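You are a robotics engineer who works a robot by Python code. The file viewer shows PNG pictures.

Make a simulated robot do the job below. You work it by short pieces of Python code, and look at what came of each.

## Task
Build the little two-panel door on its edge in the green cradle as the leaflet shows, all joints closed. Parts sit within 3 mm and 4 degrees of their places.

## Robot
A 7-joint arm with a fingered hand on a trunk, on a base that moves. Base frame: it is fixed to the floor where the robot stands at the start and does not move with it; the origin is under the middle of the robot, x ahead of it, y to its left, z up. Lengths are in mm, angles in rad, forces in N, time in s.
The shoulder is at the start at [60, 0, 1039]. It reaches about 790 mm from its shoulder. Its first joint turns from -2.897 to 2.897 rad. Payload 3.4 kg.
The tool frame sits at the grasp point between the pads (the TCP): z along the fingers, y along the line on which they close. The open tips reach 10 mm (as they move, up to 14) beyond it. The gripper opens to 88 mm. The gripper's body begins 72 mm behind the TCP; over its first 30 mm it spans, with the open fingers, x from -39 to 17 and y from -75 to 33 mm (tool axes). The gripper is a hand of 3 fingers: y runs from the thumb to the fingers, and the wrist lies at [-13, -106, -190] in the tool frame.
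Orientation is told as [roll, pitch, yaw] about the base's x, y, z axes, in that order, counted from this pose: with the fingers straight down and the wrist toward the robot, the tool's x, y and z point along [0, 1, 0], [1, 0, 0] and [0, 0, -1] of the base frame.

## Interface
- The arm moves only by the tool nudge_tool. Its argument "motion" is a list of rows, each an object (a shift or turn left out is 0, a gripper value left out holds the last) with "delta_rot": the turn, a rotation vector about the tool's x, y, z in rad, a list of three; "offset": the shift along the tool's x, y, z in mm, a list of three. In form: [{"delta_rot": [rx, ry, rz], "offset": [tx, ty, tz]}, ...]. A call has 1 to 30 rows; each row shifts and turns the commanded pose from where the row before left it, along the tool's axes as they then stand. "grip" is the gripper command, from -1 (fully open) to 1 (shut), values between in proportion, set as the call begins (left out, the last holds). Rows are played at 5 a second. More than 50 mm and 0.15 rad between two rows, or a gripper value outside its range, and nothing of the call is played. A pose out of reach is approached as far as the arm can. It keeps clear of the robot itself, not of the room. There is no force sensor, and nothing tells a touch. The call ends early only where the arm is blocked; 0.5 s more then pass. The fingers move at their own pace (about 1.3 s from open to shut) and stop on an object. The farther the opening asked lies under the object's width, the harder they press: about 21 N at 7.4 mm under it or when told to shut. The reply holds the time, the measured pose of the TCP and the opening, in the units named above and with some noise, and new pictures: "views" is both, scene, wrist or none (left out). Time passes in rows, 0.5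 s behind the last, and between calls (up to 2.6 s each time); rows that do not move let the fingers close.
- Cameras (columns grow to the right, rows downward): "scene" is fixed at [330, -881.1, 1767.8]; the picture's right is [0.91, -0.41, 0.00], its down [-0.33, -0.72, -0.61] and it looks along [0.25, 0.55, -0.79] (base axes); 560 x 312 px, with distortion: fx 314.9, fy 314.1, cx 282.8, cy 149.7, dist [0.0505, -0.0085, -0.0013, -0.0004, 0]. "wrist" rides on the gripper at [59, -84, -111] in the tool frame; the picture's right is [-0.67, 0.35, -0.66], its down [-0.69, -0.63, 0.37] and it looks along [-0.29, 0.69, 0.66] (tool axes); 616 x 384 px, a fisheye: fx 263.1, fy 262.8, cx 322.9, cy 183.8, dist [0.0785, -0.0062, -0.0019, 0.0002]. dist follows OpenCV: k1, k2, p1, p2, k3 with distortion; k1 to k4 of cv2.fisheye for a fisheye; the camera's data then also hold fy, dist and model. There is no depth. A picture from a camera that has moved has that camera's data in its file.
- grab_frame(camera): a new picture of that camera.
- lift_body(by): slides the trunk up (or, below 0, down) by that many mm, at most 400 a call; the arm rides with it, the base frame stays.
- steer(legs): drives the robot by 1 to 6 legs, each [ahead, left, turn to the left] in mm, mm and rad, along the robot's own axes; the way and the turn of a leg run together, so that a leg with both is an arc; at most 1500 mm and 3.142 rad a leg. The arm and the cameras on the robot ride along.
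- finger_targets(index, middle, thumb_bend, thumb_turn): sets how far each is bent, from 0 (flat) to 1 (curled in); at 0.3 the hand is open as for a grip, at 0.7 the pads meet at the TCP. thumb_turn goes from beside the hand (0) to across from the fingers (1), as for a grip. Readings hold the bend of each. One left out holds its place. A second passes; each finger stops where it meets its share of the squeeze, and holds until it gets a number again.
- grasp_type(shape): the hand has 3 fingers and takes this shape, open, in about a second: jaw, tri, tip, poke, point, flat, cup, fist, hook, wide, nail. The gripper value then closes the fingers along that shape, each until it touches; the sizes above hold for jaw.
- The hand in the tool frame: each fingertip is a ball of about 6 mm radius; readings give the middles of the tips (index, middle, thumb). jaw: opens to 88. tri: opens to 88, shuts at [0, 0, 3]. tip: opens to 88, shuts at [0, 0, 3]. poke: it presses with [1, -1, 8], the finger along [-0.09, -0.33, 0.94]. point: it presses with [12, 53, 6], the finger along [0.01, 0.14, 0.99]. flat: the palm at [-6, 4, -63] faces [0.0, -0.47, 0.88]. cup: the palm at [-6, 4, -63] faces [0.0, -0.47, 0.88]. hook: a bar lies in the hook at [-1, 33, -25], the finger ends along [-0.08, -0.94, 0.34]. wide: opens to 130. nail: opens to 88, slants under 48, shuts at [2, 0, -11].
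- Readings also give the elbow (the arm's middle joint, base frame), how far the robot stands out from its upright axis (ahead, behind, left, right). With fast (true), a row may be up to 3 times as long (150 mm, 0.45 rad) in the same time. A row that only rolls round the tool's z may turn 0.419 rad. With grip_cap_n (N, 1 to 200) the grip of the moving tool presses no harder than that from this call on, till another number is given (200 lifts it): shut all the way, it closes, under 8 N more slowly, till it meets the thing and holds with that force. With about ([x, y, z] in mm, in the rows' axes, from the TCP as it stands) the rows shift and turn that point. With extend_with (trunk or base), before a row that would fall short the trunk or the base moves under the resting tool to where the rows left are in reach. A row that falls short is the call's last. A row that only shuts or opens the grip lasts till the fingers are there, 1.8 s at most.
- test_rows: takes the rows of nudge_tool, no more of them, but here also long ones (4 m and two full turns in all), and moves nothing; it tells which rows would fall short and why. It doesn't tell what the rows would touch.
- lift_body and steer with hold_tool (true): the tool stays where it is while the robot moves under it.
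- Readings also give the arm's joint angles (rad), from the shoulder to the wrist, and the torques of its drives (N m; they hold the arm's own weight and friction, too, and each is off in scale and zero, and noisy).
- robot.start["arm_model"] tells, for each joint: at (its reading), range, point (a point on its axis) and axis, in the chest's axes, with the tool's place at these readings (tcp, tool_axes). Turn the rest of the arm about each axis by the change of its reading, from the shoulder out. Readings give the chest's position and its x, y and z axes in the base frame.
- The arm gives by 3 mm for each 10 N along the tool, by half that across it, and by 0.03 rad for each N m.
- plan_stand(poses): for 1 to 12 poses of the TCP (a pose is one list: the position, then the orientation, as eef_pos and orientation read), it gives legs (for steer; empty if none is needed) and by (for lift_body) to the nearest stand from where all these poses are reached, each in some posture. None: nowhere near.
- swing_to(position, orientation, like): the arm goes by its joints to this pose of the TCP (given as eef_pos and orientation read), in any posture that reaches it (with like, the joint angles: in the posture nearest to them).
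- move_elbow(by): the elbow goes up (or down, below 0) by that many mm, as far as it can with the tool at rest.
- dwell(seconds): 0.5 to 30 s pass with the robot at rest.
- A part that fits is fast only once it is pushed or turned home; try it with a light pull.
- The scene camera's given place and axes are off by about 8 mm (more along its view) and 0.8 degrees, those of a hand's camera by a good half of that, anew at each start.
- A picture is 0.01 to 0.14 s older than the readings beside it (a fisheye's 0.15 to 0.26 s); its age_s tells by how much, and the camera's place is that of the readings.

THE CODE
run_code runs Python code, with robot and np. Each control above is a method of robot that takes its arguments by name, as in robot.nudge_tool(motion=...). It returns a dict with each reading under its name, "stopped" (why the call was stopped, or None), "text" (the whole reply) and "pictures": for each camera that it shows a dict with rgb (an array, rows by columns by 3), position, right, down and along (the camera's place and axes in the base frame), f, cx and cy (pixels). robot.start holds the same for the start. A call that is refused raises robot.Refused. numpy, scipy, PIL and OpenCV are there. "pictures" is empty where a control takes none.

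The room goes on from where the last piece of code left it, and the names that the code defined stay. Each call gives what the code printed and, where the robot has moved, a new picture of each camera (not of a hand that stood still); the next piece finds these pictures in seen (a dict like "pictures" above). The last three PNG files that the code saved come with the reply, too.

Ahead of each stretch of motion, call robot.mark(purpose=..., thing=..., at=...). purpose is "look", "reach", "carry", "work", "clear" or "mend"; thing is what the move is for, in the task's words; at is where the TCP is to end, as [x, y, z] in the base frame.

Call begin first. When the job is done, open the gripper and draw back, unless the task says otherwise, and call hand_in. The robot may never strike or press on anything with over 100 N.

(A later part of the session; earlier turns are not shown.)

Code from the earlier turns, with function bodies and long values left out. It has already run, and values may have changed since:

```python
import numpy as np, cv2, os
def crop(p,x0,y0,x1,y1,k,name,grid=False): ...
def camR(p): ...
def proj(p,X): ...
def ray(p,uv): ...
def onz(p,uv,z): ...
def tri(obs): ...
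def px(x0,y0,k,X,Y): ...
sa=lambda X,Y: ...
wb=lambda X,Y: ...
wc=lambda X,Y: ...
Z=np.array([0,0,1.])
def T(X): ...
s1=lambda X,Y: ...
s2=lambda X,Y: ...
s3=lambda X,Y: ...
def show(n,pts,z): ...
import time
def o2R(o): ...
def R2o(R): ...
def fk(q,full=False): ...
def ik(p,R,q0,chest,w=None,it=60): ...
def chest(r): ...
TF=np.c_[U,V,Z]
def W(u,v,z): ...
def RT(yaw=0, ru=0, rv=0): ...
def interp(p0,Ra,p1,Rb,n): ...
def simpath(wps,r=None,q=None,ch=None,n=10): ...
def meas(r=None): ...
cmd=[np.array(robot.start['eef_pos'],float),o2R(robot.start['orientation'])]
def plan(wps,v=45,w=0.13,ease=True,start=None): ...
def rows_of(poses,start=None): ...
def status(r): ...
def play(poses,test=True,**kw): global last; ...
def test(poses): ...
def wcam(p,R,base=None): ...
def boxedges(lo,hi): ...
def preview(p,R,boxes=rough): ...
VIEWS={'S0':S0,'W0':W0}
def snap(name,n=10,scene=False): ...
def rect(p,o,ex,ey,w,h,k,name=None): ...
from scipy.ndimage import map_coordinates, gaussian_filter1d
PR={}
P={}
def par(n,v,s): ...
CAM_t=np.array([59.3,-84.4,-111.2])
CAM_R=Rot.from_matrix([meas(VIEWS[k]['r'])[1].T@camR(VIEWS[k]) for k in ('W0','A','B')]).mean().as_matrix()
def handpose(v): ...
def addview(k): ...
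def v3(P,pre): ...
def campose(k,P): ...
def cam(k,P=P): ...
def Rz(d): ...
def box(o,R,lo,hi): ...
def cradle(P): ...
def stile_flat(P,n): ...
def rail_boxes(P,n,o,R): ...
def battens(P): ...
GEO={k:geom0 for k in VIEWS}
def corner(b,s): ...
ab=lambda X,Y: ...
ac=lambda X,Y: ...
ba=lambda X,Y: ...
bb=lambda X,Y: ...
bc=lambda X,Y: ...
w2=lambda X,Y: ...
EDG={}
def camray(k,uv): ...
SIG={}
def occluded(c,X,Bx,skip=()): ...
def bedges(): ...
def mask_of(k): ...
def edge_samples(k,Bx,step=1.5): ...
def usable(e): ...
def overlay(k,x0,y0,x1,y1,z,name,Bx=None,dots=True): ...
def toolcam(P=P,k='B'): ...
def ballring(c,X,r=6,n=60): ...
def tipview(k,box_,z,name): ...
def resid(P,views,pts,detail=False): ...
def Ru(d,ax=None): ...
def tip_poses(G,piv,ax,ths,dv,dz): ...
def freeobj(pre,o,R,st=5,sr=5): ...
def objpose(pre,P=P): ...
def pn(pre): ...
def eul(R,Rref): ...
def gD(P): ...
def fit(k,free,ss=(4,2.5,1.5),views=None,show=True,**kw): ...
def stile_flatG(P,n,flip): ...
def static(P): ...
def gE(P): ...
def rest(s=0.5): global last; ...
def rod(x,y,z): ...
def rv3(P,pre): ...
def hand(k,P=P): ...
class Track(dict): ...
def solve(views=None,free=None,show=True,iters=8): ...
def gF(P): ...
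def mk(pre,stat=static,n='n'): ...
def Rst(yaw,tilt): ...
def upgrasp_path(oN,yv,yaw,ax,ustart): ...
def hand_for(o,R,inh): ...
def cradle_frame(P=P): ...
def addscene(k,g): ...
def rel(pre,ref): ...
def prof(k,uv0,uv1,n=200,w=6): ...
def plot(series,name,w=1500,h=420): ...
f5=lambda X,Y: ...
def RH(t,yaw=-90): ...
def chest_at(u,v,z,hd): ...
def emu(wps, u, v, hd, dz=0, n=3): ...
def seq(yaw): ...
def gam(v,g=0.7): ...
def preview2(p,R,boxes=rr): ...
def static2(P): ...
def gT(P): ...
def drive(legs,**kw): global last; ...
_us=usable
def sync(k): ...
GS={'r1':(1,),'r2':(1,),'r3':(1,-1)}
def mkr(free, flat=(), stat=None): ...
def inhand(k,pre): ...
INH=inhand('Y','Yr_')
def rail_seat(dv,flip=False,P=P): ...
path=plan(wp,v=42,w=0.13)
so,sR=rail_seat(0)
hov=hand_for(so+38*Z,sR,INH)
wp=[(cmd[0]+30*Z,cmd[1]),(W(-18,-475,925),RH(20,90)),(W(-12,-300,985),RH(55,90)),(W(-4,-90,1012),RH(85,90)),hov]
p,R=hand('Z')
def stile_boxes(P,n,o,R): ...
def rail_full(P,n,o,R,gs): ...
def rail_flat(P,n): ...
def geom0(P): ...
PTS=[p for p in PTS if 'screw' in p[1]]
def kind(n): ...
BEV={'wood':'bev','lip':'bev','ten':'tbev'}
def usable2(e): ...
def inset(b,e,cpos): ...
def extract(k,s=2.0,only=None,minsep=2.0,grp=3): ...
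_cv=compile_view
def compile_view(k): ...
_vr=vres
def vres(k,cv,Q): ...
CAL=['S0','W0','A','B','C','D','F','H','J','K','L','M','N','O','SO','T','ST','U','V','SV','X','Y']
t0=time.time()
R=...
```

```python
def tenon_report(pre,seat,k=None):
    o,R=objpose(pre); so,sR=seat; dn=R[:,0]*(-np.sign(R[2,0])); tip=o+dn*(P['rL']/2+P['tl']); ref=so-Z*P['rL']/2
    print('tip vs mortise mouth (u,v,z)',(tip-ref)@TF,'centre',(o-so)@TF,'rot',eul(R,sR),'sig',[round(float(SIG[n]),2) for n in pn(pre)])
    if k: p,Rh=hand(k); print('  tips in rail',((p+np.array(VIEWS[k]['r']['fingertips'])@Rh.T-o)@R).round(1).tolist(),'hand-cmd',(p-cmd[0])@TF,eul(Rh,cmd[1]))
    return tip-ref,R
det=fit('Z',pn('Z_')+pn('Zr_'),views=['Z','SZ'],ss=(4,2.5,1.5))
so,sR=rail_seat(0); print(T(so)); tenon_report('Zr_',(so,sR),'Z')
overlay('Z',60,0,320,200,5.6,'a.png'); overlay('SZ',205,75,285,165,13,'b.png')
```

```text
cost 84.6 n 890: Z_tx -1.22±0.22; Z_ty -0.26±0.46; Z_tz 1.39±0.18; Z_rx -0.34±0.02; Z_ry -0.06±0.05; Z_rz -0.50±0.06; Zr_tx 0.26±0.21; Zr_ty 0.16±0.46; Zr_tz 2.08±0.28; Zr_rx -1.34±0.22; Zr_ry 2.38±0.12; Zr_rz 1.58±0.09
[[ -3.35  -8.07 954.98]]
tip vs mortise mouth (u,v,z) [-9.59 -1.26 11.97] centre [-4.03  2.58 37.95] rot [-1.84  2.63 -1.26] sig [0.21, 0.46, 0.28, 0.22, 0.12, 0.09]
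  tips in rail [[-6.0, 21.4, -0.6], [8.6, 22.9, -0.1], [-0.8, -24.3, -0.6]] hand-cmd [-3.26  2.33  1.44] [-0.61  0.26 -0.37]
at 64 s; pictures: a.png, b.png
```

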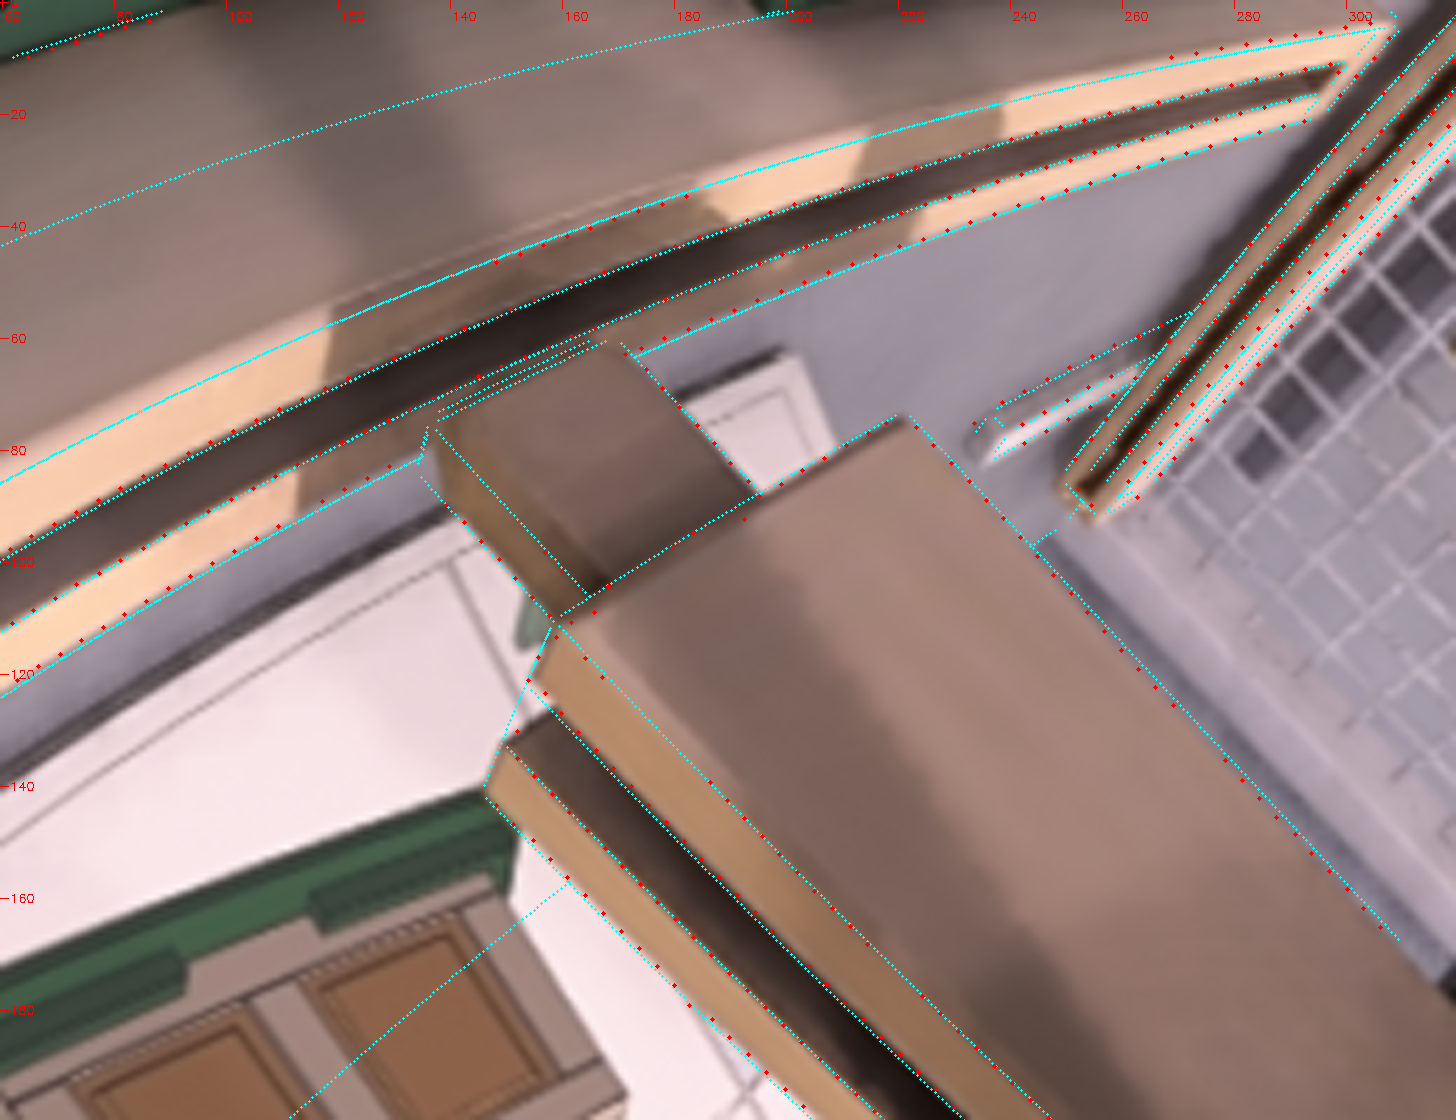

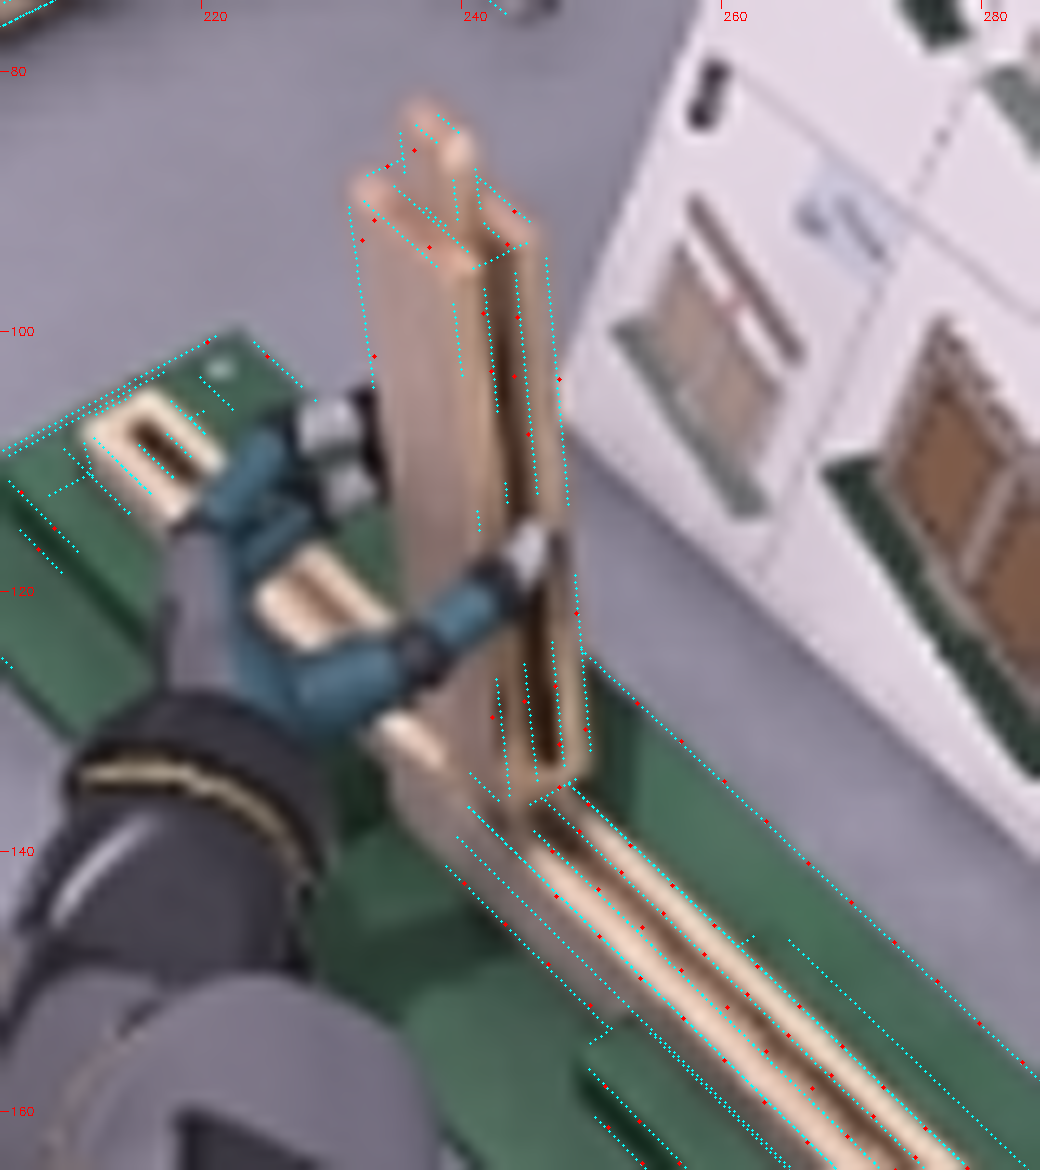

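```python
def loosen(k,st=1.3,sr=0.4):
    for a in 'xyz': PR[k+'_t'+a]=(0,st); PR[k+'_r'+a]=(0,sr)
loosen('Z')
for n in pn('Zr_'): PR[n]=(0,5)
det=fit('Z',pn('Z_')+pn('Zr_'),views=['Z','SZ'],ss=(3,2.5,2))
tenon_report('Zr_',(so,sR),'Z')
for d in det:
    if d[0]=='Z' or d[1][0]=='r': print(d)
for k in ('Z',):
    p1,R1=meas(VIEWS[k]['r']); R2=camR(VIEWS[k])@CAM_R.T; p2=VIEWS[k]['position']-R2@CAM_t
    print(k,(p1-cmd[0])@TF,eul(R1,cmd[1]),(p2-cmd[0])@TF,eul(R2,cmd[1]))
overlay('Z',0,0,480,384,3.2,'a.png')
```

```text
cost 90.6 n 872: Z_tx -1.40±0.25; Z_ty -0.97±0.63; Z_tz 1.66±0.20; Z_rx -0.36±0.02; Z_ry -0.09±0.06; Z_rz -0.56±0.06; Zr_tx 0.48±0.23; Zr_ty -0.52±0.61; Zr_tz 2.53±0.32; Zr_rx -1.49±0.22; Zr_ry 2.35±0.12; Zr_rz 1.62±0.09
tip vs mortise mouth (u,v,z) [-9.98 -2.   12.2 ] centre [-4.48  1.9  38.18] rot [-1.88  2.6  -1.4 ] sig [0.23, 0.61, 0.32, 0.22, 0.12, 0.09]
  tips in rail [[-5.9, 21.4, -0.6], [8.7, 22.9, -0.1], [-0.8, -24.3, -0.7]] hand-cmd [-3.64  1.69  1.71] [-0.63  0.24 -0.44]
('Z', 'b2', (-1, -1, -1), (1, -1, -1), 1, 1.1, 0.0)
('Z', 'b2', (-1, -1, -1), (-1, 1, -1), 7, -0.36, 0.12)
('Z', 'b2', (-1, -1, 1), (-1, 1, 1), 5, -0.06, 0.08)
('Z', 'b2', (1, -1, 1), (1, 1, 1), 4, 0.43, 0.05)
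('Z', 'f', (-1, -1, -1), (1, -1, -1), 26, 0.01, 0.05)
('Z', 'f', (-1, 1, -1), (1, 1, -1), 26, 0.54, 0.08)
('Z', 'f', (-1, 1, 1), (1, 1, 1), 21, -0.05, 0.15)
('Z', 'f', (1, -1, -1), (1, 1, -1), 1, -0.32, 0.0)
('Z', 'f', (1, 1, -1), (1, 1, 1), 2, 0.33, 0.09)
('Z', 'fLa', (-1, 1, -1), (1, 1, -1), 23, -0.39, 0.28)
('Z', 'fLb', (-1, 1, 1), (1, 1, 1), 25, 0.07, 0.05)
('Z', 'n', (-1, -1, -1), (1, -1, -1), 6, 0.02, 0.06)
('Z', 'n', (-1, 1, -1), (1, 1, -1), 26, -0.97, 0.91)
('Z', 'n', (-1, 1, 1), (1, 1, 1), 61, -0.15, 0.16)
('Z', 'n', (1, -1, -1), (1, 1, -1), 1, 1.71, 0.0)
('Z', 'n', (1, 1, -1), (1, 1, 1), 4, -0.07, 0.12)
('Z', 'nG', (1, 1, -1), (1, 1, 1), 1, 0.34, 0.0)
('Z', 'nLa', (-1, 1, -1), (1, 1, -1), 68, 0.13, 0.12)
('Z', 'nLb', (-1, 1, 1), (1, 1, 1), 69, 0.25, 0.19)
('Z', 'r3', (-1, -1, -1), (1, -1, -1), 50, -0.07, 0.28)
('Z', 'r3', (-1, -1, 1), (1, -1, 1), 46, 0.38, 0.33)
('Z', 'r3', (-1, 1, 1), (1, 1, 1), 28, -0.01, 0.35)
('Z', 'r3', (-1, -1, 1), (-1, 1, 1), 12, 0.08, 0.4)
('Z', 'r3', (1, -1, 1), (1, 1, 1), 9, -0.08, 0.58)
('Z', 'r3', (-1, -1, -1), (-1, -1, 1), 6, -0.3, 0.79)
('Z', 'r3', (1, -1, -1), (1, -1, 1), 6, -0.07, 0.31)
('Z', 'r3tA', (-1, -1, 1), (1, -1, 1), 1, -0.14, 0.0)
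('Z', 'r3tA', (-1, 1, 1), (1, 1, 1), 1, 0.1, 0.0)
('Z', 'r3tB', (-1, -1, -1), (1, -1, -1), 7, -0.25, 0.16)
('Z', 'r3tB', (-1, -1, 1), (1, -1, 1), 3, 0.33, 0.03)
('Z', 'r3tB', (-1, 1, 1), (1, 1, 1), 7, -0.0, 0.25)
('Z', 'r3eA', (1, -1, 1), (1, 1, 1), 5, 0.95, 0.37)
('Z', 'r3La', (-1, -1, -1), (1, -1, -1), 54, 0.06, 0.19)
('Z', 'r3Lb', (-1, -1, 1), (1, -1, 1), 51, 0.25, 0.1)
('SZ', 'r1', (-1, -1, -1), (1, -1, -1), 1, -0.17, 0.0)
('SZ', 'r1', (-1, -1, 1), (1, -1, 1), 12, -0.09, 0.05)
('SZ', 'r1', (-1, 1, 1), (1, 1, 1), 12, 0.01, 0.14)
('SZ', 'r1', (-1, -1, 1), (-1, 1, 1), 2, 0.03, 0.09)
('SZ', 'r1', (1, -1, 1), (1, 1, 1), 2, -0.19, 0.12)
('SZ', 'r1tA', (-1, 1, 1), (1, 1, 1), 1, 0.27, 0.0)
('SZ', 'r1tB', (-1, 1, 1), (1, 1, 1), 1, 0.08, 0.0)
('SZ', 'r1eA', (1, -1, 1), (1, 1, 1), 1, -0.33, 0.0)
('SZ', 'r2', (-1, -1, -1), (1, -1, -1), 1, -1.53, 0.0)
('SZ', 'r2', (-1, 1, 1), (1, 1, 1), 12, 0.07, 0.07)
('SZ', 'r2', (-1, -1, 1), (-1, 1, 1), 2, 0.1, 0.05)
('SZ', 'r2', (1, -1, 1), (1, 1, 1), 3, -0.14, 0.14)
('SZ', 'r2tA', (-1, 1, 1), (1, 1, 1), 1, -0.0, 0.0)
('SZ', 'r2tB', (-1, 1, 1), (1, 1, 1), 1, 0.18, 0.0)
('SZ', 'r2eA', (1, -1, 1), (1, 1, 1), 1, -0.13, 0.0)
('SZ', 'r3', (-1, -1, -1), (1, -1, -1), 1, 0.25, 0.0)
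('SZ', 'r3', (-1, -1, 1), (1, -1, 1), 1, 1.88, 0.0)
('SZ', 'r3', (-1, 1, 1), (1, 1, 1), 2, 0.39, 0.1)
('SZ', 'r3', (1, -1, 1), (1, 1, 1), 1, -0.51, 0.0)
('SZ', 'r3', (-1, -1, -1), (-1, -1, 1), 1, 0.07, 0.0)
('SZ', 'r3', (1, -1, -1), (1, -1, 1), 1, 0.63, 0.0)
('SZ', 'r3tA', (-1, 1, 1), (1, 1, 1), 1, 0.87, 0.0)
('SZ', 'r3La', (-1, -1, -1), (1, -1, -1), 2, -0.06, 0.06)
('SZ', 'r3Lb', (-1, -1, 1), (1, -1, 1), 5, -0.22, 0.28)
Z [-2.17  1.96  0.59] [-0.25  0.21  0.1 ] [-1.87  2.5  -0.49] [-0.28  0.25  0.15]
at 64 s; pictures: a.png
```

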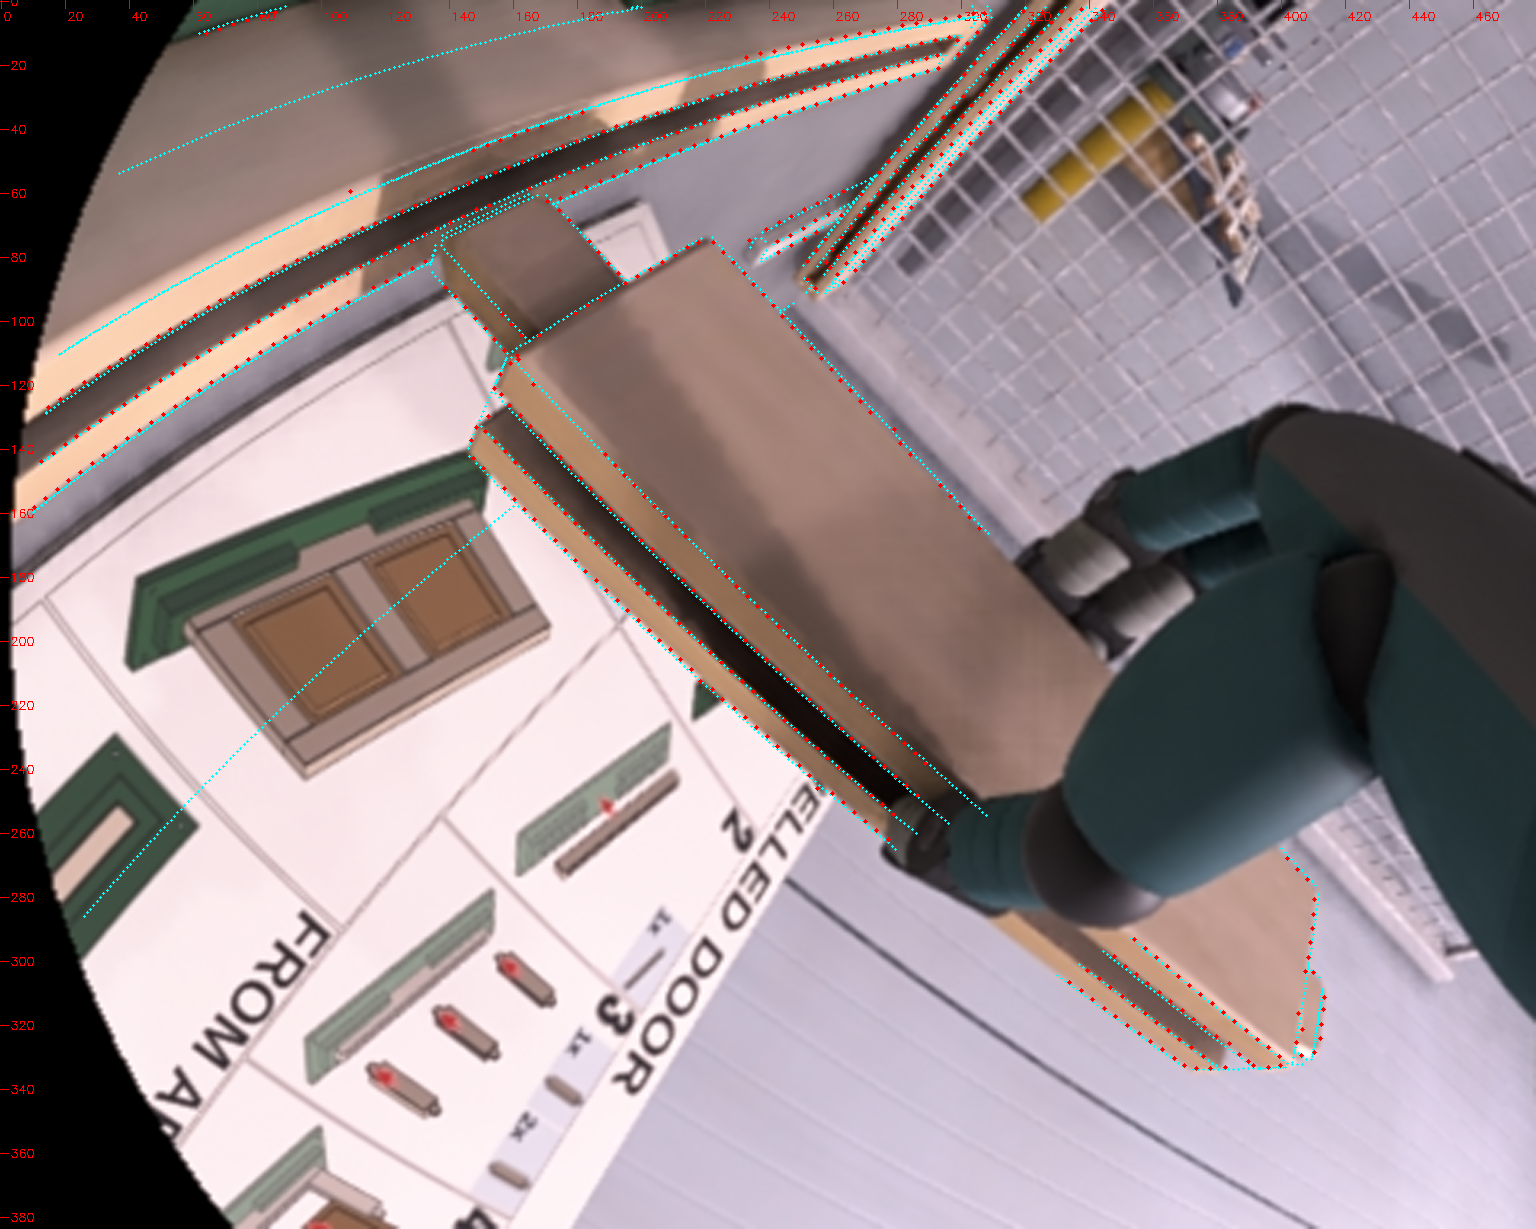

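```python
from scipy.ndimage import spline_filter
def extract(k,s=2.0,only=None,minsep=2.0,grp=3):
    Bx=GEO[k](P); c=cam(k); E=edge_samples(k,Bx); im=VIEWS[k]['rgb'].astype(np.float32); res=[]; dbg=[]
    if 'spl' not in VIEWS[k]: VIEWS[k]['spl']=[spline_filter(im[...,ch],3) for ch in range(3)]
    spl=VIEWS[k]['spl']; lum=im.mean(2)
    E=[e for e in E if kind(e['n']) in('other','wood','ten','panel') or usable2(e)]
    for e in E:
        bn=BEV.get(kind(e['n'])); e['bn']=bn; b=Bx[e['n']]; e['w'],e['crease']=inset(b,e,c['position'])
        A_,B_=corner(b,e['sA']),corner(b,e['sB']); X=A_+np.outer(e['t'],B_-A_); e['X']=X; e['mmpx']=np.linalg.norm(X-c['position'],axis=1).mean()/c['f']
        if bn: e['uv']=proj(c,X-b[1]@e['w']*P[bn])
    alluv=np.vstack([e['uv'] for e in E]); allid=np.concatenate([[i]*len(e['uv']) for i,e in enumerate(E)]); alltg=np.vstack([e['tg'] for e in E])
    off=np.arange(-s-1,s+1.01,0.1)
    for i,e in enumerate(E):
        if not usable2(e) or (only and not only(e)): continue
        nr=np.c_[-e['tg'][:,1],e['tg'][:,0]]; b=Bx[e['n']]; UV=e['uv'].copy(); cls=np.zeros(len(UV),int); ws=[e['w']]
        if e['bn']=='bev' and e['crease']:
            L=[]; Uc=[]
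            for a in e['vis']:
                w=np.zeros(3); w[a]=e['sA'][a]; ws.append(w); Uc.append(proj(c,e['X']-b[1]@w*P['bev']))
            sgn=np.sign(((Uc[0]-Uc[1])*nr).sum(1))[:,None]
            for j,sg_ in ((0,1),(1,-1)):
                q=Uc[j]+sg_*sgn*nr*1.8; L.append(gaussian_filter1d(map_coordinates(lum,[q[:,1],q[:,0]],order=1,mode='nearest'),1.5,mode='nearest'))
            cls[L[0]*1.2<L[1]]=1; cls[L[1]*1.2<L[0]]=2
            UV[cls==1]=Uc[0][cls==1]; UV[cls==2]=Uc[1][cls==2]
        S=UV[:,None,:]+off[None,:,None]*nr[:,None,:]
        prof=np.stack([map_coordinates(spl[ch],[S[...,1],S[...,0]],order=3,mode='mirror',prefilter=False) for ch in range(3)],-1)
        pts={}
        for j in range(0,len(nr)-1,grp):
            sl=slice(j,j+grp); uv=UV[sl]
            if np.linalg.norm(uv[-1]-uv[0])>2*grp or len(set(cls[sl]))>1: continue
            mid=uv.mean(0); nn=nr[sl].mean(0); D=alluv-mid; dn=np.abs(D@nn); dt=np.abs(D@e['tg'][j])
            if ((allid!=i)&(dn<minsep)&(dn>0.25)&(dt<1.0)&(np.abs(alltg@e['tg'][j])>0.7)).any(): continue
            g=np.linalg.norm(gaussian_filter1d(prof[sl].mean(0),4,axis=0,order=1,mode='nearest'),axis=1)*10
            inn=np.where(np.abs(off)<=s+0.01)[0]; m=inn[np.argmax(g[inn])]
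            if m in(inn[0],inn[-1]) or g[m]<12: continue
            d=off[m]+0.1*0.5*(g[m-1]-g[m+1])/(g[m-1]-2*g[m]+g[m+1]); pts.setdefault(cls[j],[]).append(mid+d*nn)
        ntot=sum(len(v) for v in pts.values())
        for cl,pp in pts.items():
            pp=np.array(pp); sg=0.3
            if e['bn'] and e['crease']: sg=np.hypot(0.35,(0.8 if cl==0 else 0.2)/e['mmpx'])
            if kind(e['n'])=='other' and e['sA'][2]==-1 and e['ax']!=2: sg=0.5
            if kind(e['n']) in('tip','G'): sg=0.7
            res.append((e['n'],e['sA'],e['sB'],camray(k,pp),sg*max(1,np.sqrt(ntot/5)),ws[cl],e['bn'])); dbg.append(pp)
    EDG[k]=res; VIEWS[k]['dbg']=np.vstack(dbg) if dbg else np.zeros((0,2))
PR['bev']=(1.15,0.2); P['bev']=1.15; P['sT']+=0.4; P['sW']+=0.4; P['rW']+=0.4; PR['tc']=(2.5,0.3); P['tc']=2.5
CAL+=['Z','SZ']; t0=time.time()
for it in range(2):
    for k in CAL: extract(k,s=2.5 if it==0 else 1.5)
    det=solve(CAL,iters=4)
print(time.time()-t0)
print({n:round(float(P[n]),2) for n in P if ('_t' in n or n[:2]=='Z_') and n.split('_')[0] in CAL})
for pre in ('Fn_','Ln_'):
    o,R=objpose(pre); b=(o,R,np.array([P['sL']-0,P['sW']-1.15,P['sT']-1.15])/2); print(pre,T(corner(b,(-0.63,-1,-1)))[0,2],T(corner(b,(0.63,-1,-1)))[0,2],P['zt']+P['bh'],eul(R,TF))
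so,sR=rail_seat(0); print(T(so)); tenon_report('Zr_',(so,sR),'Z')
for d in det:
    if d[0]=='Z': print(d)
overlay('Z',0,0,480,384,3.2,'a.png')
```

```text
cost 2032.9 n 14986: zt 799.92±0.17; tu -161.83±0.29; tyaw -0.29±0.03; cu -2.88±0.22; cv -7.96±0.22; cyaw -0.18±0.03; pa 69.57±0.07; pb 269.30±0.18; pt 14.17±0.11; wi 14.81±0.09; li 220.59±0.23; wt 20.96±0.11; wte 23.07±0.25; g 60.01±0.12; wh 23.45±0.08; sa 54.05±0.24; sb 254.60±0.29; sh 0.20±0.33; sL 439.95±0.37; sW 45.23±0.08; sT 27.16±0.07; bh 10.77±0.08; nu 105.61±0.47; nv 376.16±0.27; nyaw -0.27±0.04; fu 105.81±0.46; fv 466.79±0.31; fyaw -0.29±0.03; rL 189.57±0.22; rW 44.92±0.08; tl 26.02±0.16; tw 22.04±0.18; tt 6.93±0.30; r1u -14.23±0.30; r1v -377.39±0.32; r1yaw -0.17±0.08; r2u -14.58±0.32; r2v -457.21±0.34; r2yaw -0.28±0.06; r3u -14.82±0.35; r3v -537.42±0.37; r3yaw -0.28±0.05; b1u -31.91±0.31; b2u 248.17±0.29; bw 17.63±0.06; bv0 335.79±0.26; bv1 515.00±10.00; wtx -3.62±0.26; wrx -0.15±0.05; stx -0.35±1.38; srx -0.30±0.06; wty -1.17±0.28; wry 0.63±0.05; sty 1.64±0.88; sry 0.17±0.06; wtz -1.18±0.25; wrz -0.41±0.05; stz 5.74±1.44; srz -0.09±0.05; gw 9.44±0.06; ge 11.45±0.30; bev 0.46±0.03; tbev -0.02±0.25; tc 2.28±0.29; rbh 12.80±0.15
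cost 954.5 n 15174: zt 800.00±0.16; tu -161.80±0.28; tyaw -0.27±0.03; cu -2.90±0.22; cv -8.12±0.22; cyaw -0.14±0.03; pa 69.58±0.07; pb 269.36±0.18; pt 14.12±0.11; wi 14.86±0.09; li 220.65±0.23; wt 20.98±0.11; wte 23.06±0.24; g 60.06±0.12; wh 23.48±0.07; sa 54.11±0.24; sb 254.64±0.29; sh 0.24±0.33; sL 439.98±0.37; sW 45.28±0.07; sT 27.02±0.07; bh 10.78±0.08; nu 105.48±0.46; nv 376.12±0.27; nyaw -0.24±0.04; fu 106.14±0.44; fv 466.82±0.31; fyaw -0.23±0.03; rL 189.55±0.22; rW 44.90±0.08; tl 25.89±0.17; tw 22.28±0.17; tt 7.22±0.29; r1u -13.97±0.29; r1v -377.51±0.32; r1yaw -0.14±0.08; r2u -14.27±0.31; r2v -457.31±0.34; r2yaw -0.24±0.06; r3u -14.54±0.34; r3v -537.48±0.37; r3yaw -0.32±0.05; b1u -32.02±0.31; b2u 248.01±0.29; bw 17.62±0.05; bv0 335.73±0.26; bv1 515.00±10.00; wtx -3.77±0.26; wrx -0.13±0.05; stx -0.73±1.32; srx -0.26±0.06; wty -1.26±0.27; wry 0.63±0.05; sty 1.24±0.87; sry 0.19±0.06; wtz -1.27±0.25; wrz -0.43±0.05; stz 5.05±1.40; srz -0.13±0.04; gw 9.54±0.06; ge 11.44±0.30; bev 0.38±0.03; tbev 0.26±0.24; tc 2.32±0.29; rbh 12.97±0.15
58.98523736000061
{'W0_tx': 0.55, 'W0_ty': 0.43, 'W0_tz': 0.14, 'A_tx': -0.07, 'A_ty': 0.23, 'A_tz': 0.11, 'B_tx': -0.47, 'B_ty': 0.08, 'B_tz': 0.06, 'C_tx': 0.45, 'C_ty': 0.34, 'C_tz': -0.28, 'D_tx': -0.13, 'D_ty': 0.05, 'D_tz': -0.5, 'F_tx': -0.19, 'F_ty': -0.49, 'F_tz': -0.64, 'H_tx': 0.14, 'H_ty': -0.17, 'H_tz': -0.2, 'J_tx': -0.61, 'J_ty': 0.95, 'J_tz': -0.38, 'K_tx': -0.47, 'K_ty': 0.63, 'K_tz': -0.9, 'L_tx': 0.15, 'L_ty': -0.83, 'L_tz': -0.57, 'M_tx': 0.11, 'M_ty': -0.42, 'M_tz': 0.15, 'N_tx': -1.1, 'N_ty': -0.17, 'N_tz': -0.61, 'O_tx': 0.07, 'O_ty': -0.29, 'O_tz': -0.75, 'T_tx': 0.18, 'T_ty': -0.63, 'T_tz': 0.41, 'U_tx': 0.65, 'U_ty': -0.16, 'U_tz': -0.17, 'V_tx': 0.18, 'V_ty': 1.34, 'V_tz': 1.2, 'X_tx': 0.29, 'X_ty': 0.49, 'X_tz':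 0.68, 'Y_tx': 0.71, 'Y_ty': -0.74, 'Y_tz': 0.8, 'Z_tx': -1.42, 'Z_rx': -0.3, 'Z_ty': -0.82, 'Z_ry': -0.04, 'Z_tz': 1.13, 'Z_rz': -0.54}
Fn_ 810.5642314232176 809.743031764018 810.7806994912581 [68.42 -0.5  -1.06]
Ln_ 812.7113449796825 810.3100859510708 810.7806994912581 [71.4  -0.48 -1.58]
[[ -3.24  -8.32 954.73]]
tip vs mortise mouth (u,v,z) [-9.65 -1.32 12.47] centre [-4.3   2.45 38.17] rot [-1.82  2.54 -1.1 ] sig [0.31, 0.69, 0.42, 0.22, 0.13, 0.1]
  tips in rail [[-6.2, 21.3, -0.5], [8.4, 22.7, -0.0], [-1.1, -24.4, -0.3]] hand-cmd [-3.62  1.84  1.18] [-0.56  0.28 -0.42]
('Z', 'b2', (-1, -1, -1), (1, -1, -1), 1, 0.98, 0.0)
('Z', 'b2', (-1, -1, -1), (-1, 1, -1), 8, -0.29, 0.16)
('Z', 'b2', (-1, -1, 1), (-1, 1, 1), 6, -0.03, 0.09)
('Z', 'b2', (1, -1, 1), (1, 1, 1), 5, 0.49, 0.05)
('Z', 'f', (-1, -1, -1), (1, -1, -1), 25, -0.02, 0.05)
('Z', 'f', (-1, 1, -1), (1, 1, -1), 26, 0.44, 0.07)
('Z', 'f', (-1, 1, 1), (1, 1, 1), 20, -0.03, 0.09)
('Z', 'f', (1, -1, -1), (1, 1, -1), 1, -0.35, 0.0)
('Z', 'f', (1, 1, -1), (1, 1, 1), 2, 0.25, 0.09)
('Z', 'fLa', (-1, 1, -1), (1, 1, -1), 23, -0.33, 0.2)
('Z', 'fLb', (-1, 1, 1), (1, 1, 1), 25, 0.15, 0.05)
('Z', 'n', (-1, -1, -1), (1, -1, -1), 6, 0.01, 0.06)
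('Z', 'n', (-1, 1, -1), (1, 1, -1), 7, 0.17, 0.07)
('Z', 'n', (-1, 1, -1), (1, 1, -1), 14, -0.86, 0.17)
('Z', 'n', (-1, 1, 1), (1, 1, 1), 61, -0.25, 0.18)
('Z', 'n', (1, 1, -1), (1, 1, 1), 4, -0.07, 0.12)
('Z', 'nG', (1, 1, -1), (1, 1, 1), 1, 0.32, 0.0)
('Z', 'nLa', (-1, 1, -1), (1, 1, -1), 70, 0.31, 0.1)
('Z', 'nLb', (-1, 1, 1), (1, 1, 1), 69, 0.26, 0.2)
('Z', 'r3', (-1, -1, -1), (1, -1, -1), 49, -0.11, 0.19)
('Z', 'r3', (-1, -1, 1), (1, -1, 1), 13, 0.01, 0.51)
('Z', 'r3', (-1, -1, 1), (1, -1, 1), 24, 0.62, 0.07)
('Z', 'r3', (-1, -1, 1), (1, -1, 1), 8, -0.87, 0.04)
('Z', 'r3', (-1, 1, 1), (1, 1, 1), 29, 0.04, 0.35)
('Z', 'r3', (-1, -1, 1), (-1, 1, 1), 14, 0.04, 0.37)
('Z', 'r3', (1, -1, 1), (1, 1, 1), 9, 0.02, 0.34)
('Z', 'r3', (-1, -1, -1), (-1, -1, 1), 6, -0.22, 0.79)
('Z', 'r3', (1, -1, -1), (1, -1, 1), 4, -0.04, 0.21)
('Z', 'r3tA', (-1, -1, 1), (1, -1, 1), 1, 0.09, 0.0)
('Z', 'r3tA', (-1, 1, 1), (1, 1, 1), 1, 0.02, 0.0)
('Z', 'r3tB', (-1, -1, -1), (1, -1, -1), 6, -0.24, 0.05)
('Z', 'r3tB', (-1, -1, 1), (1, -1, 1), 4, 0.93, 0.03)
('Z', 'r3tB', (-1, 1, 1), (1, 1, 1), 8, -0.04, 0.26)
('Z', 'r3eB', (-1, -1, 1), (-1, 1, 1), 6, 0.65, 0.72)
('Z', 'r3La', (-1, -1, -1), (1, -1, -1), 54, -0.04, 0.2)
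('Z', 'r3Lb', (-1, -1, 1), (1, -1, 1), 51, 0.51, 0.17)
at 64 s; pictures: a.png
```

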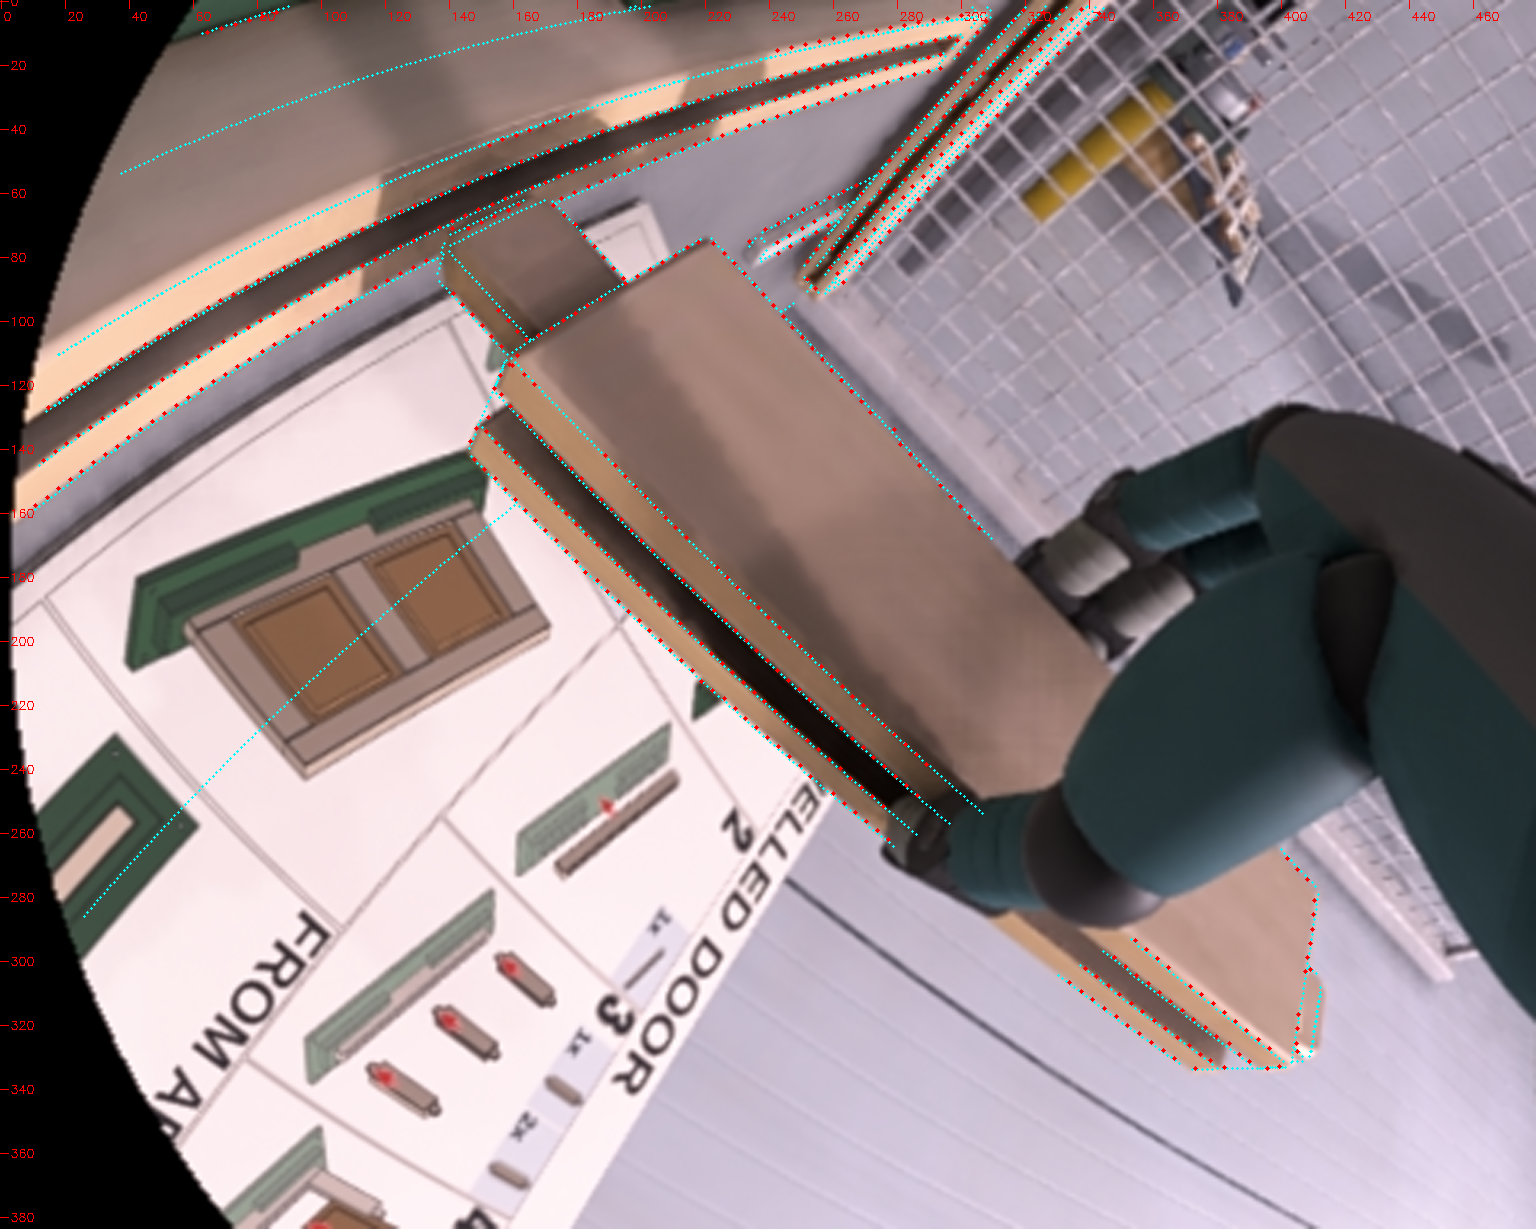

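```python
import inspect
par('cre',1.3,0.7); par('creg',0.5,0.7); PR['bev']=(0.3,0.5)
_ex=extract
def extract(k,s=2.0,only=None,minsep=2.0,grp=3):
    Bx=GEO[k](P); c=cam(k); E=edge_samples(k,Bx); im=VIEWS[k]['rgb'].astype(np.float32); res=[]; dbg=[]
    if 'spl' not in VIEWS[k]: VIEWS[k]['spl']=[spline_filter(im[...,ch],3) for ch in range(3)]
    spl=VIEWS[k]['spl']; lum=im.mean(2)
    E=[e for e in E if kind(e['n']) in('other','wood','ten','panel') or usable2(e)]
    for e in E:
        kd=kind(e['n']); bn=BEV.get(kd); b=Bx[e['n']]; e['w'],e['crease']=inset(b,e,c['position'])
        if e['crease'] and bn=='bev': bn='cre' if kd=='wood' else 'creg'
        e['bn']=bn
        A_,B_=corner(b,e['sA']),corner(b,e['sB']); X=A_+np.outer(e['t'],B_-A_); e['X']=X; e['mmpx']=np.linalg.norm(X-c['position'],axis=1).mean()/c['f']
        if bn: e['uv']=proj(c,X-b[1]@e['w']*P[bn])
    alluv=np.vstack([e['uv'] for e in E]); allid=np.concatenate([[i]*len(e['uv']) for i,e in enumerate(E)]); alltg=np.vstack([e['tg'] for e in E])
    off=np.arange(-s-1,s+1.01,0.1)
    for i,e in enumerate(E):
        if not usable2(e) or (only and not only(e)): continue
        nr=np.c_[-e['tg'][:,1],e['tg'][:,0]]; b=Bx[e['n']]; UV=e['uv'].copy(); cls=np.zeros(len(UV),int); ws=[e['w']]
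        if e['bn'] in('cre','creg'):
            L=[]; Uc=[]; Ud=[]
            for a in e['vis']:
                w=np.zeros(3); w[a]=e['sA'][a]; ws.append(w); Uc.append(proj(c,e['X']-b[1]@w*P[e['bn']])); Ud.append(proj(c,e['X']-b[1]@w))
            sgn=np.sign(((Ud[0]-Ud[1])*nr).sum(1))[:,None]
            for j,sg_ in ((0,1),(1,-1)):
                q=Uc[j]+sg_*sgn*nr*2.2; L.append(gaussian_filter1d(map_coordinates(lum,[q[:,1],q[:,0]],order=1,mode='nearest'),1.5,mode='nearest'))
            cls[L[0]*1.2<L[1]]=1; cls[L[1]*1.2<L[0]]=2
            UV[cls==1]=Uc[0][cls==1]; UV[cls==2]=Uc[1][cls==2]
        S=UV[:,None,:]+off[None,:,None]*nr[:,None,:]
        prof=np.stack([map_coordinates(spl[ch],[S[...,1],S[...,0]],order=3,mode='mirror',prefilter=False) for ch in range(3)],-1)
        pts={}
        for j in range(0,len(nr)-1,grp):
            sl=slice(j,j+grp); uv=UV[sl]
            if np.linalg.norm(uv[-1]-uv[0])>2*grp or len(set(cls[sl]))>1: continue
            mid=uv.mean(0); nn=nr[sl].mean(0); D=alluv-mid; dn=np.abs(D@nn); dt=np.abs(D@e['tg'][j])
            if ((allid!=i)&(dn<minsep)&(dn>0.25)&(dt<1.0)&(np.abs(alltg@e['tg'][j])>0.7)).any(): continue
            g=np.linalg.norm(gaussian_filter1d(prof[sl].mean(0),4,axis=0,order=1,mode='nearest'),axis=1)*10
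            inn=np.where(np.abs(off)<=s+0.01)[0]; m=inn[np.argmax(g[inn])]
            if m in(inn[0],inn[-1]) or g[m]<12: continue
            d=off[m]+0.1*0.5*(g[m-1]-g[m+1])/(g[m-1]-2*g[m]+g[m+1]); pts.setdefault(cls[j],[]).append(mid+d*nn)
        ntot=sum(len(v) for v in pts.values())
        for cl,pp in pts.items():
            pp=np.array(pp); sg=0.3
            if e['bn'] and e['crease']: sg=np.hypot(0.35,(0.8 if cl==0 else (0.15 if e['bn']=='creg' else 0.4))/e['mmpx'])
            if kind(e['n'])=='other' and e['sA'][2]==-1 and e['ax']!=2: sg=0.5
            if kind(e['n']) in('tip','G'): sg=0.7
            res.append((e['n'],e['sA'],e['sB'],camray(k,pp),sg*max(1,np.sqrt(ntot/5)),ws[cl],e['bn'])); dbg.append(pp)
    EDG[k]=res; VIEWS[k]['dbg']=np.vstack(dbg) if dbg else np.zeros((0,2))
BN=[None,'bev','tbev','cre','creg']
def compile_view(k):
    c=_cv(k); ed=EDG.get(k,[])
    if ed: c['w']=np.array([e[5] for e in ed]); c['bi']=np.array([BN.index(e[6]) for e in ed])
    return c
def vres(k,cv,Q):
    if k=='TOOL': return _vr(k,cv,Q)
    if not cv['names']: return np.zeros(0)
    Bx=GEO[k](Q); c,M=campose(k,Q); out=[]
    o=np.array([Bx[n][0] for n in cv['names']])-c; RR=np.array([Bx[n][1] for n in cv['names']]); HH=np.array([Bx[n][2] for n in cv['names']])
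    if 'eb' in cv:
        i=cv['eb']; ins=cv['w']*np.array([0]+[Q[n] for n in BN[1:]])[cv['bi']][:,None]
        a=o[i]+np.einsum('nij,nj->ni',RR[i],HH[i]*cv['sA']-ins); b=o[i]+np.einsum('nij,nj->ni',RR[i],HH[i]*cv['sB']-ins)
        n=np.cross(a,b)@M; n/=np.linalg.norm(n,axis=1)[:,None]
        out.append((n[cv['ei']]*cv['rays']).sum(1)*cv['f']/cv['sg'])
    if 'pb' in cv:
        i=cv['pb']; d=(o[i]+np.einsum('nij,nj->ni',RR[i],HH[i]*cv['ps']))@M; d/=np.linalg.norm(d,axis=1)[:,None]
        out.append(((d-cv['pr'])*cv['f']/cv['psg'][:,None]).ravel())
    return np.concatenate(out)
for it in range(2):
    for k in CAL: extract(k,s=2.0 if it==0 else 1.5)
    det=solve(CAL,iters=4,show=it==1)
so,sR=rail_seat(0); d,R=tenon_report('Zr_',(so,sR),'Z')
def aim(k,pre,o_t,R_t):
    # hand command that puts the held part at (o_t,R_t), from view k
    sync(k); return hand_for(o_t,R_t,inhand(k,pre))
tg=aim('Z','Zr_',so+(P['tl']+3.5)*Z,sR)
r=play(plan([tg],v=6,w=0.03)); rest()
def look(k,prefrom,kfrom,n,flat,scene=True,ss=(3,2,1.5),stat=None,sig=3):
    snap(k,scene=scene); addview(k); loosen(k); I_=inhand(kfrom,prefrom)
    for a in 'xyz':
        for b in 'tr': P[k+'_'+b+a]=P[kfrom+'_'+b+a]
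    p,R=hand(k); pre=k+'r_'; freeobj(pre,p+R@I_[0],R@I_[1],sig,sig); GEO[k]=mkr({n:pre},flat,stat)
    if scene: addscene('S'+k,GEO[k])
    return fit(k,pn(k+'_')+pn(pre),views=[k,'S'+k] if scene else [k],ss=ss)
det=look('a1','Zr_','Z','r3',('r1','r2')); tenon_report('a1r_',(so,sR),'a1')
overlay('a1',60,0,320,200,5.6,'a.png')
```

```text
cost 836.4 n 15114: zt 799.79±0.17; tu -161.75±0.28; tyaw -0.27±0.03; cu -2.85±0.21; cv -8.11±0.21; cyaw -0.15±0.03; pa 69.55±0.07; pb 269.38±0.18; pt 14.12±0.11; wi 14.85±0.09; li 220.63±0.23; wt 20.98±0.11; wte 23.21±0.24; g 60.05±0.12; wh 23.47±0.07; sa 54.10±0.24; sb 254.64±0.29; sh 0.24±0.33; sL 440.18±0.37; sW 45.24±0.09; sT 27.50±0.09; bh 10.78±0.08; nu 106.04±0.45; nv 376.16±0.27; nyaw -0.25±0.04; fu 106.46±0.40; fv 466.68±0.30; fyaw -0.24±0.03; rL 189.49±0.22; rW 44.83±0.10; tl 25.73±0.16; tw 22.46±0.18; tt 7.63±0.29; r1u -13.98±0.29; r1v -377.49±0.32; r1yaw -0.14±0.08; r2u -14.34±0.31; r2v -457.30±0.34; r2yaw -0.24±0.06; r3u -14.54±0.34; r3v -537.40±0.37; r3yaw -0.34±0.05; b1u -32.00±0.30; b2u 247.99±0.29; bw 17.62±0.05; bv0 335.85±0.26; bv1 515.00±10.00; wtx -3.78±0.26; wrx -0.14±0.05; stx -0.69±1.32; srx -0.21±0.06; wty -1.10±0.27; wry 0.62±0.05; sty 0.77±0.87; sry 0.18±0.06; wtz -1.04±0.24; wrz -0.43±0.05; stz 3.72±1.39; srz -0.13±0.04; gw 8.87±0.10; ge 11.50±0.31; bev 0.74±0.09; tbev 0.62±0.24; tc 2.29±0.29; rbh 12.76±0.15; cre 0.94±0.07; creg -0.11±0.06
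tip vs mortise mouth (u,v,z) [-9.88 -1.69 12.6 ] centre [-4.25  2.16 38.14] rot [-1.86  2.67 -1.27] sig [0.31, 0.69, 0.42, 0.24, 0.13, 0.1]
  tips in rail [[-6.3, 21.3, -0.4], [8.3, 22.8, 0.1], [-1.2, -24.4, -0.4]] hand-cmd [-3.57  1.68  1.08] [-0.56  0.31 -0.35]
sync [-3.57  1.68  1.08] [-0.56  0.31 -0.35]
t 65.3 stopped None tcp(T) [ -4.79 -10.68 982.7 ] err(T) [ 0.68 -2.1  -0.78] rot err deg [0.44 0.03 0.57] width 32.7 bend [0.56, 0.55, 0.55, 1.0]
  q [-0.22, 0.82, 0.862, 2.033, -0.087, -1.072, -2.117] tq [0.16, -8.6, 3.06, -3.74, -0.48, -0.86, -0.08] elbow [-253. -343. 1200.] chest [118.1, -602.0, 1039.1] tips [[6.2, 21.5, 3.0], [-8.4, 23.2, 3.0], [0.4, -24.1, 2.0]]
t 65.8 stopped None tcp(T) [ -4.76 -10.59 982.7 ] err(T) [ 0.71 -2.01 -0.78] rot err deg [0.44 0.03 0.57] width 32.7 bend [0.56, 0.55, 0.55, 1.0]
  q [-0.218, 0.822, 0.862, 2.033, -0.087, -1.07, -2.117] tq [-0.23, -9.2, 3.31, -3.53, -0.43, -0.76, -0.11] elbow [-253. -343. 1200.] chest [118.0, -602.0, 1039.1] tips [[6.2, 21.5, 3.0], [-8.4, 23.2, 3.0], [0.4, -24.1, 2.0]]
cost 75.6 n 854: a1_tx -1.04±0.22; a1_ty -0.57±0.64; a1_tz 0.36±0.16; a1_rx -0.21±0.02; a1_ry 0.03±0.06; a1_rz -0.55±0.06; a1r_tx -0.58±0.18; a1r_ty 0.07±0.64; a1r_tz 0.11±0.30; a1r_rx 0.25±0.23; a1r_ry 0.15±0.13; a1r_rz 0.03±0.09
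tip vs mortise mouth (u,v,z) [-1.54 -2.42  2.11] centre [-0.99 -2.65 27.85] rot [0.12 0.28 0.4 ] sig [0.18, 0.64, 0.3, 0.23, 0.13, 0.09]
  tips in rail [[-6.3, 21.5, -1.0], [8.3, 23.0, -0.5], [-1.3, -24.2, -0.8]] hand-cmd [-0.49 -2.43 -1.48] [0.26 0.13 0.08]
at 66 s; pictures: scene, wrist, a.png
```

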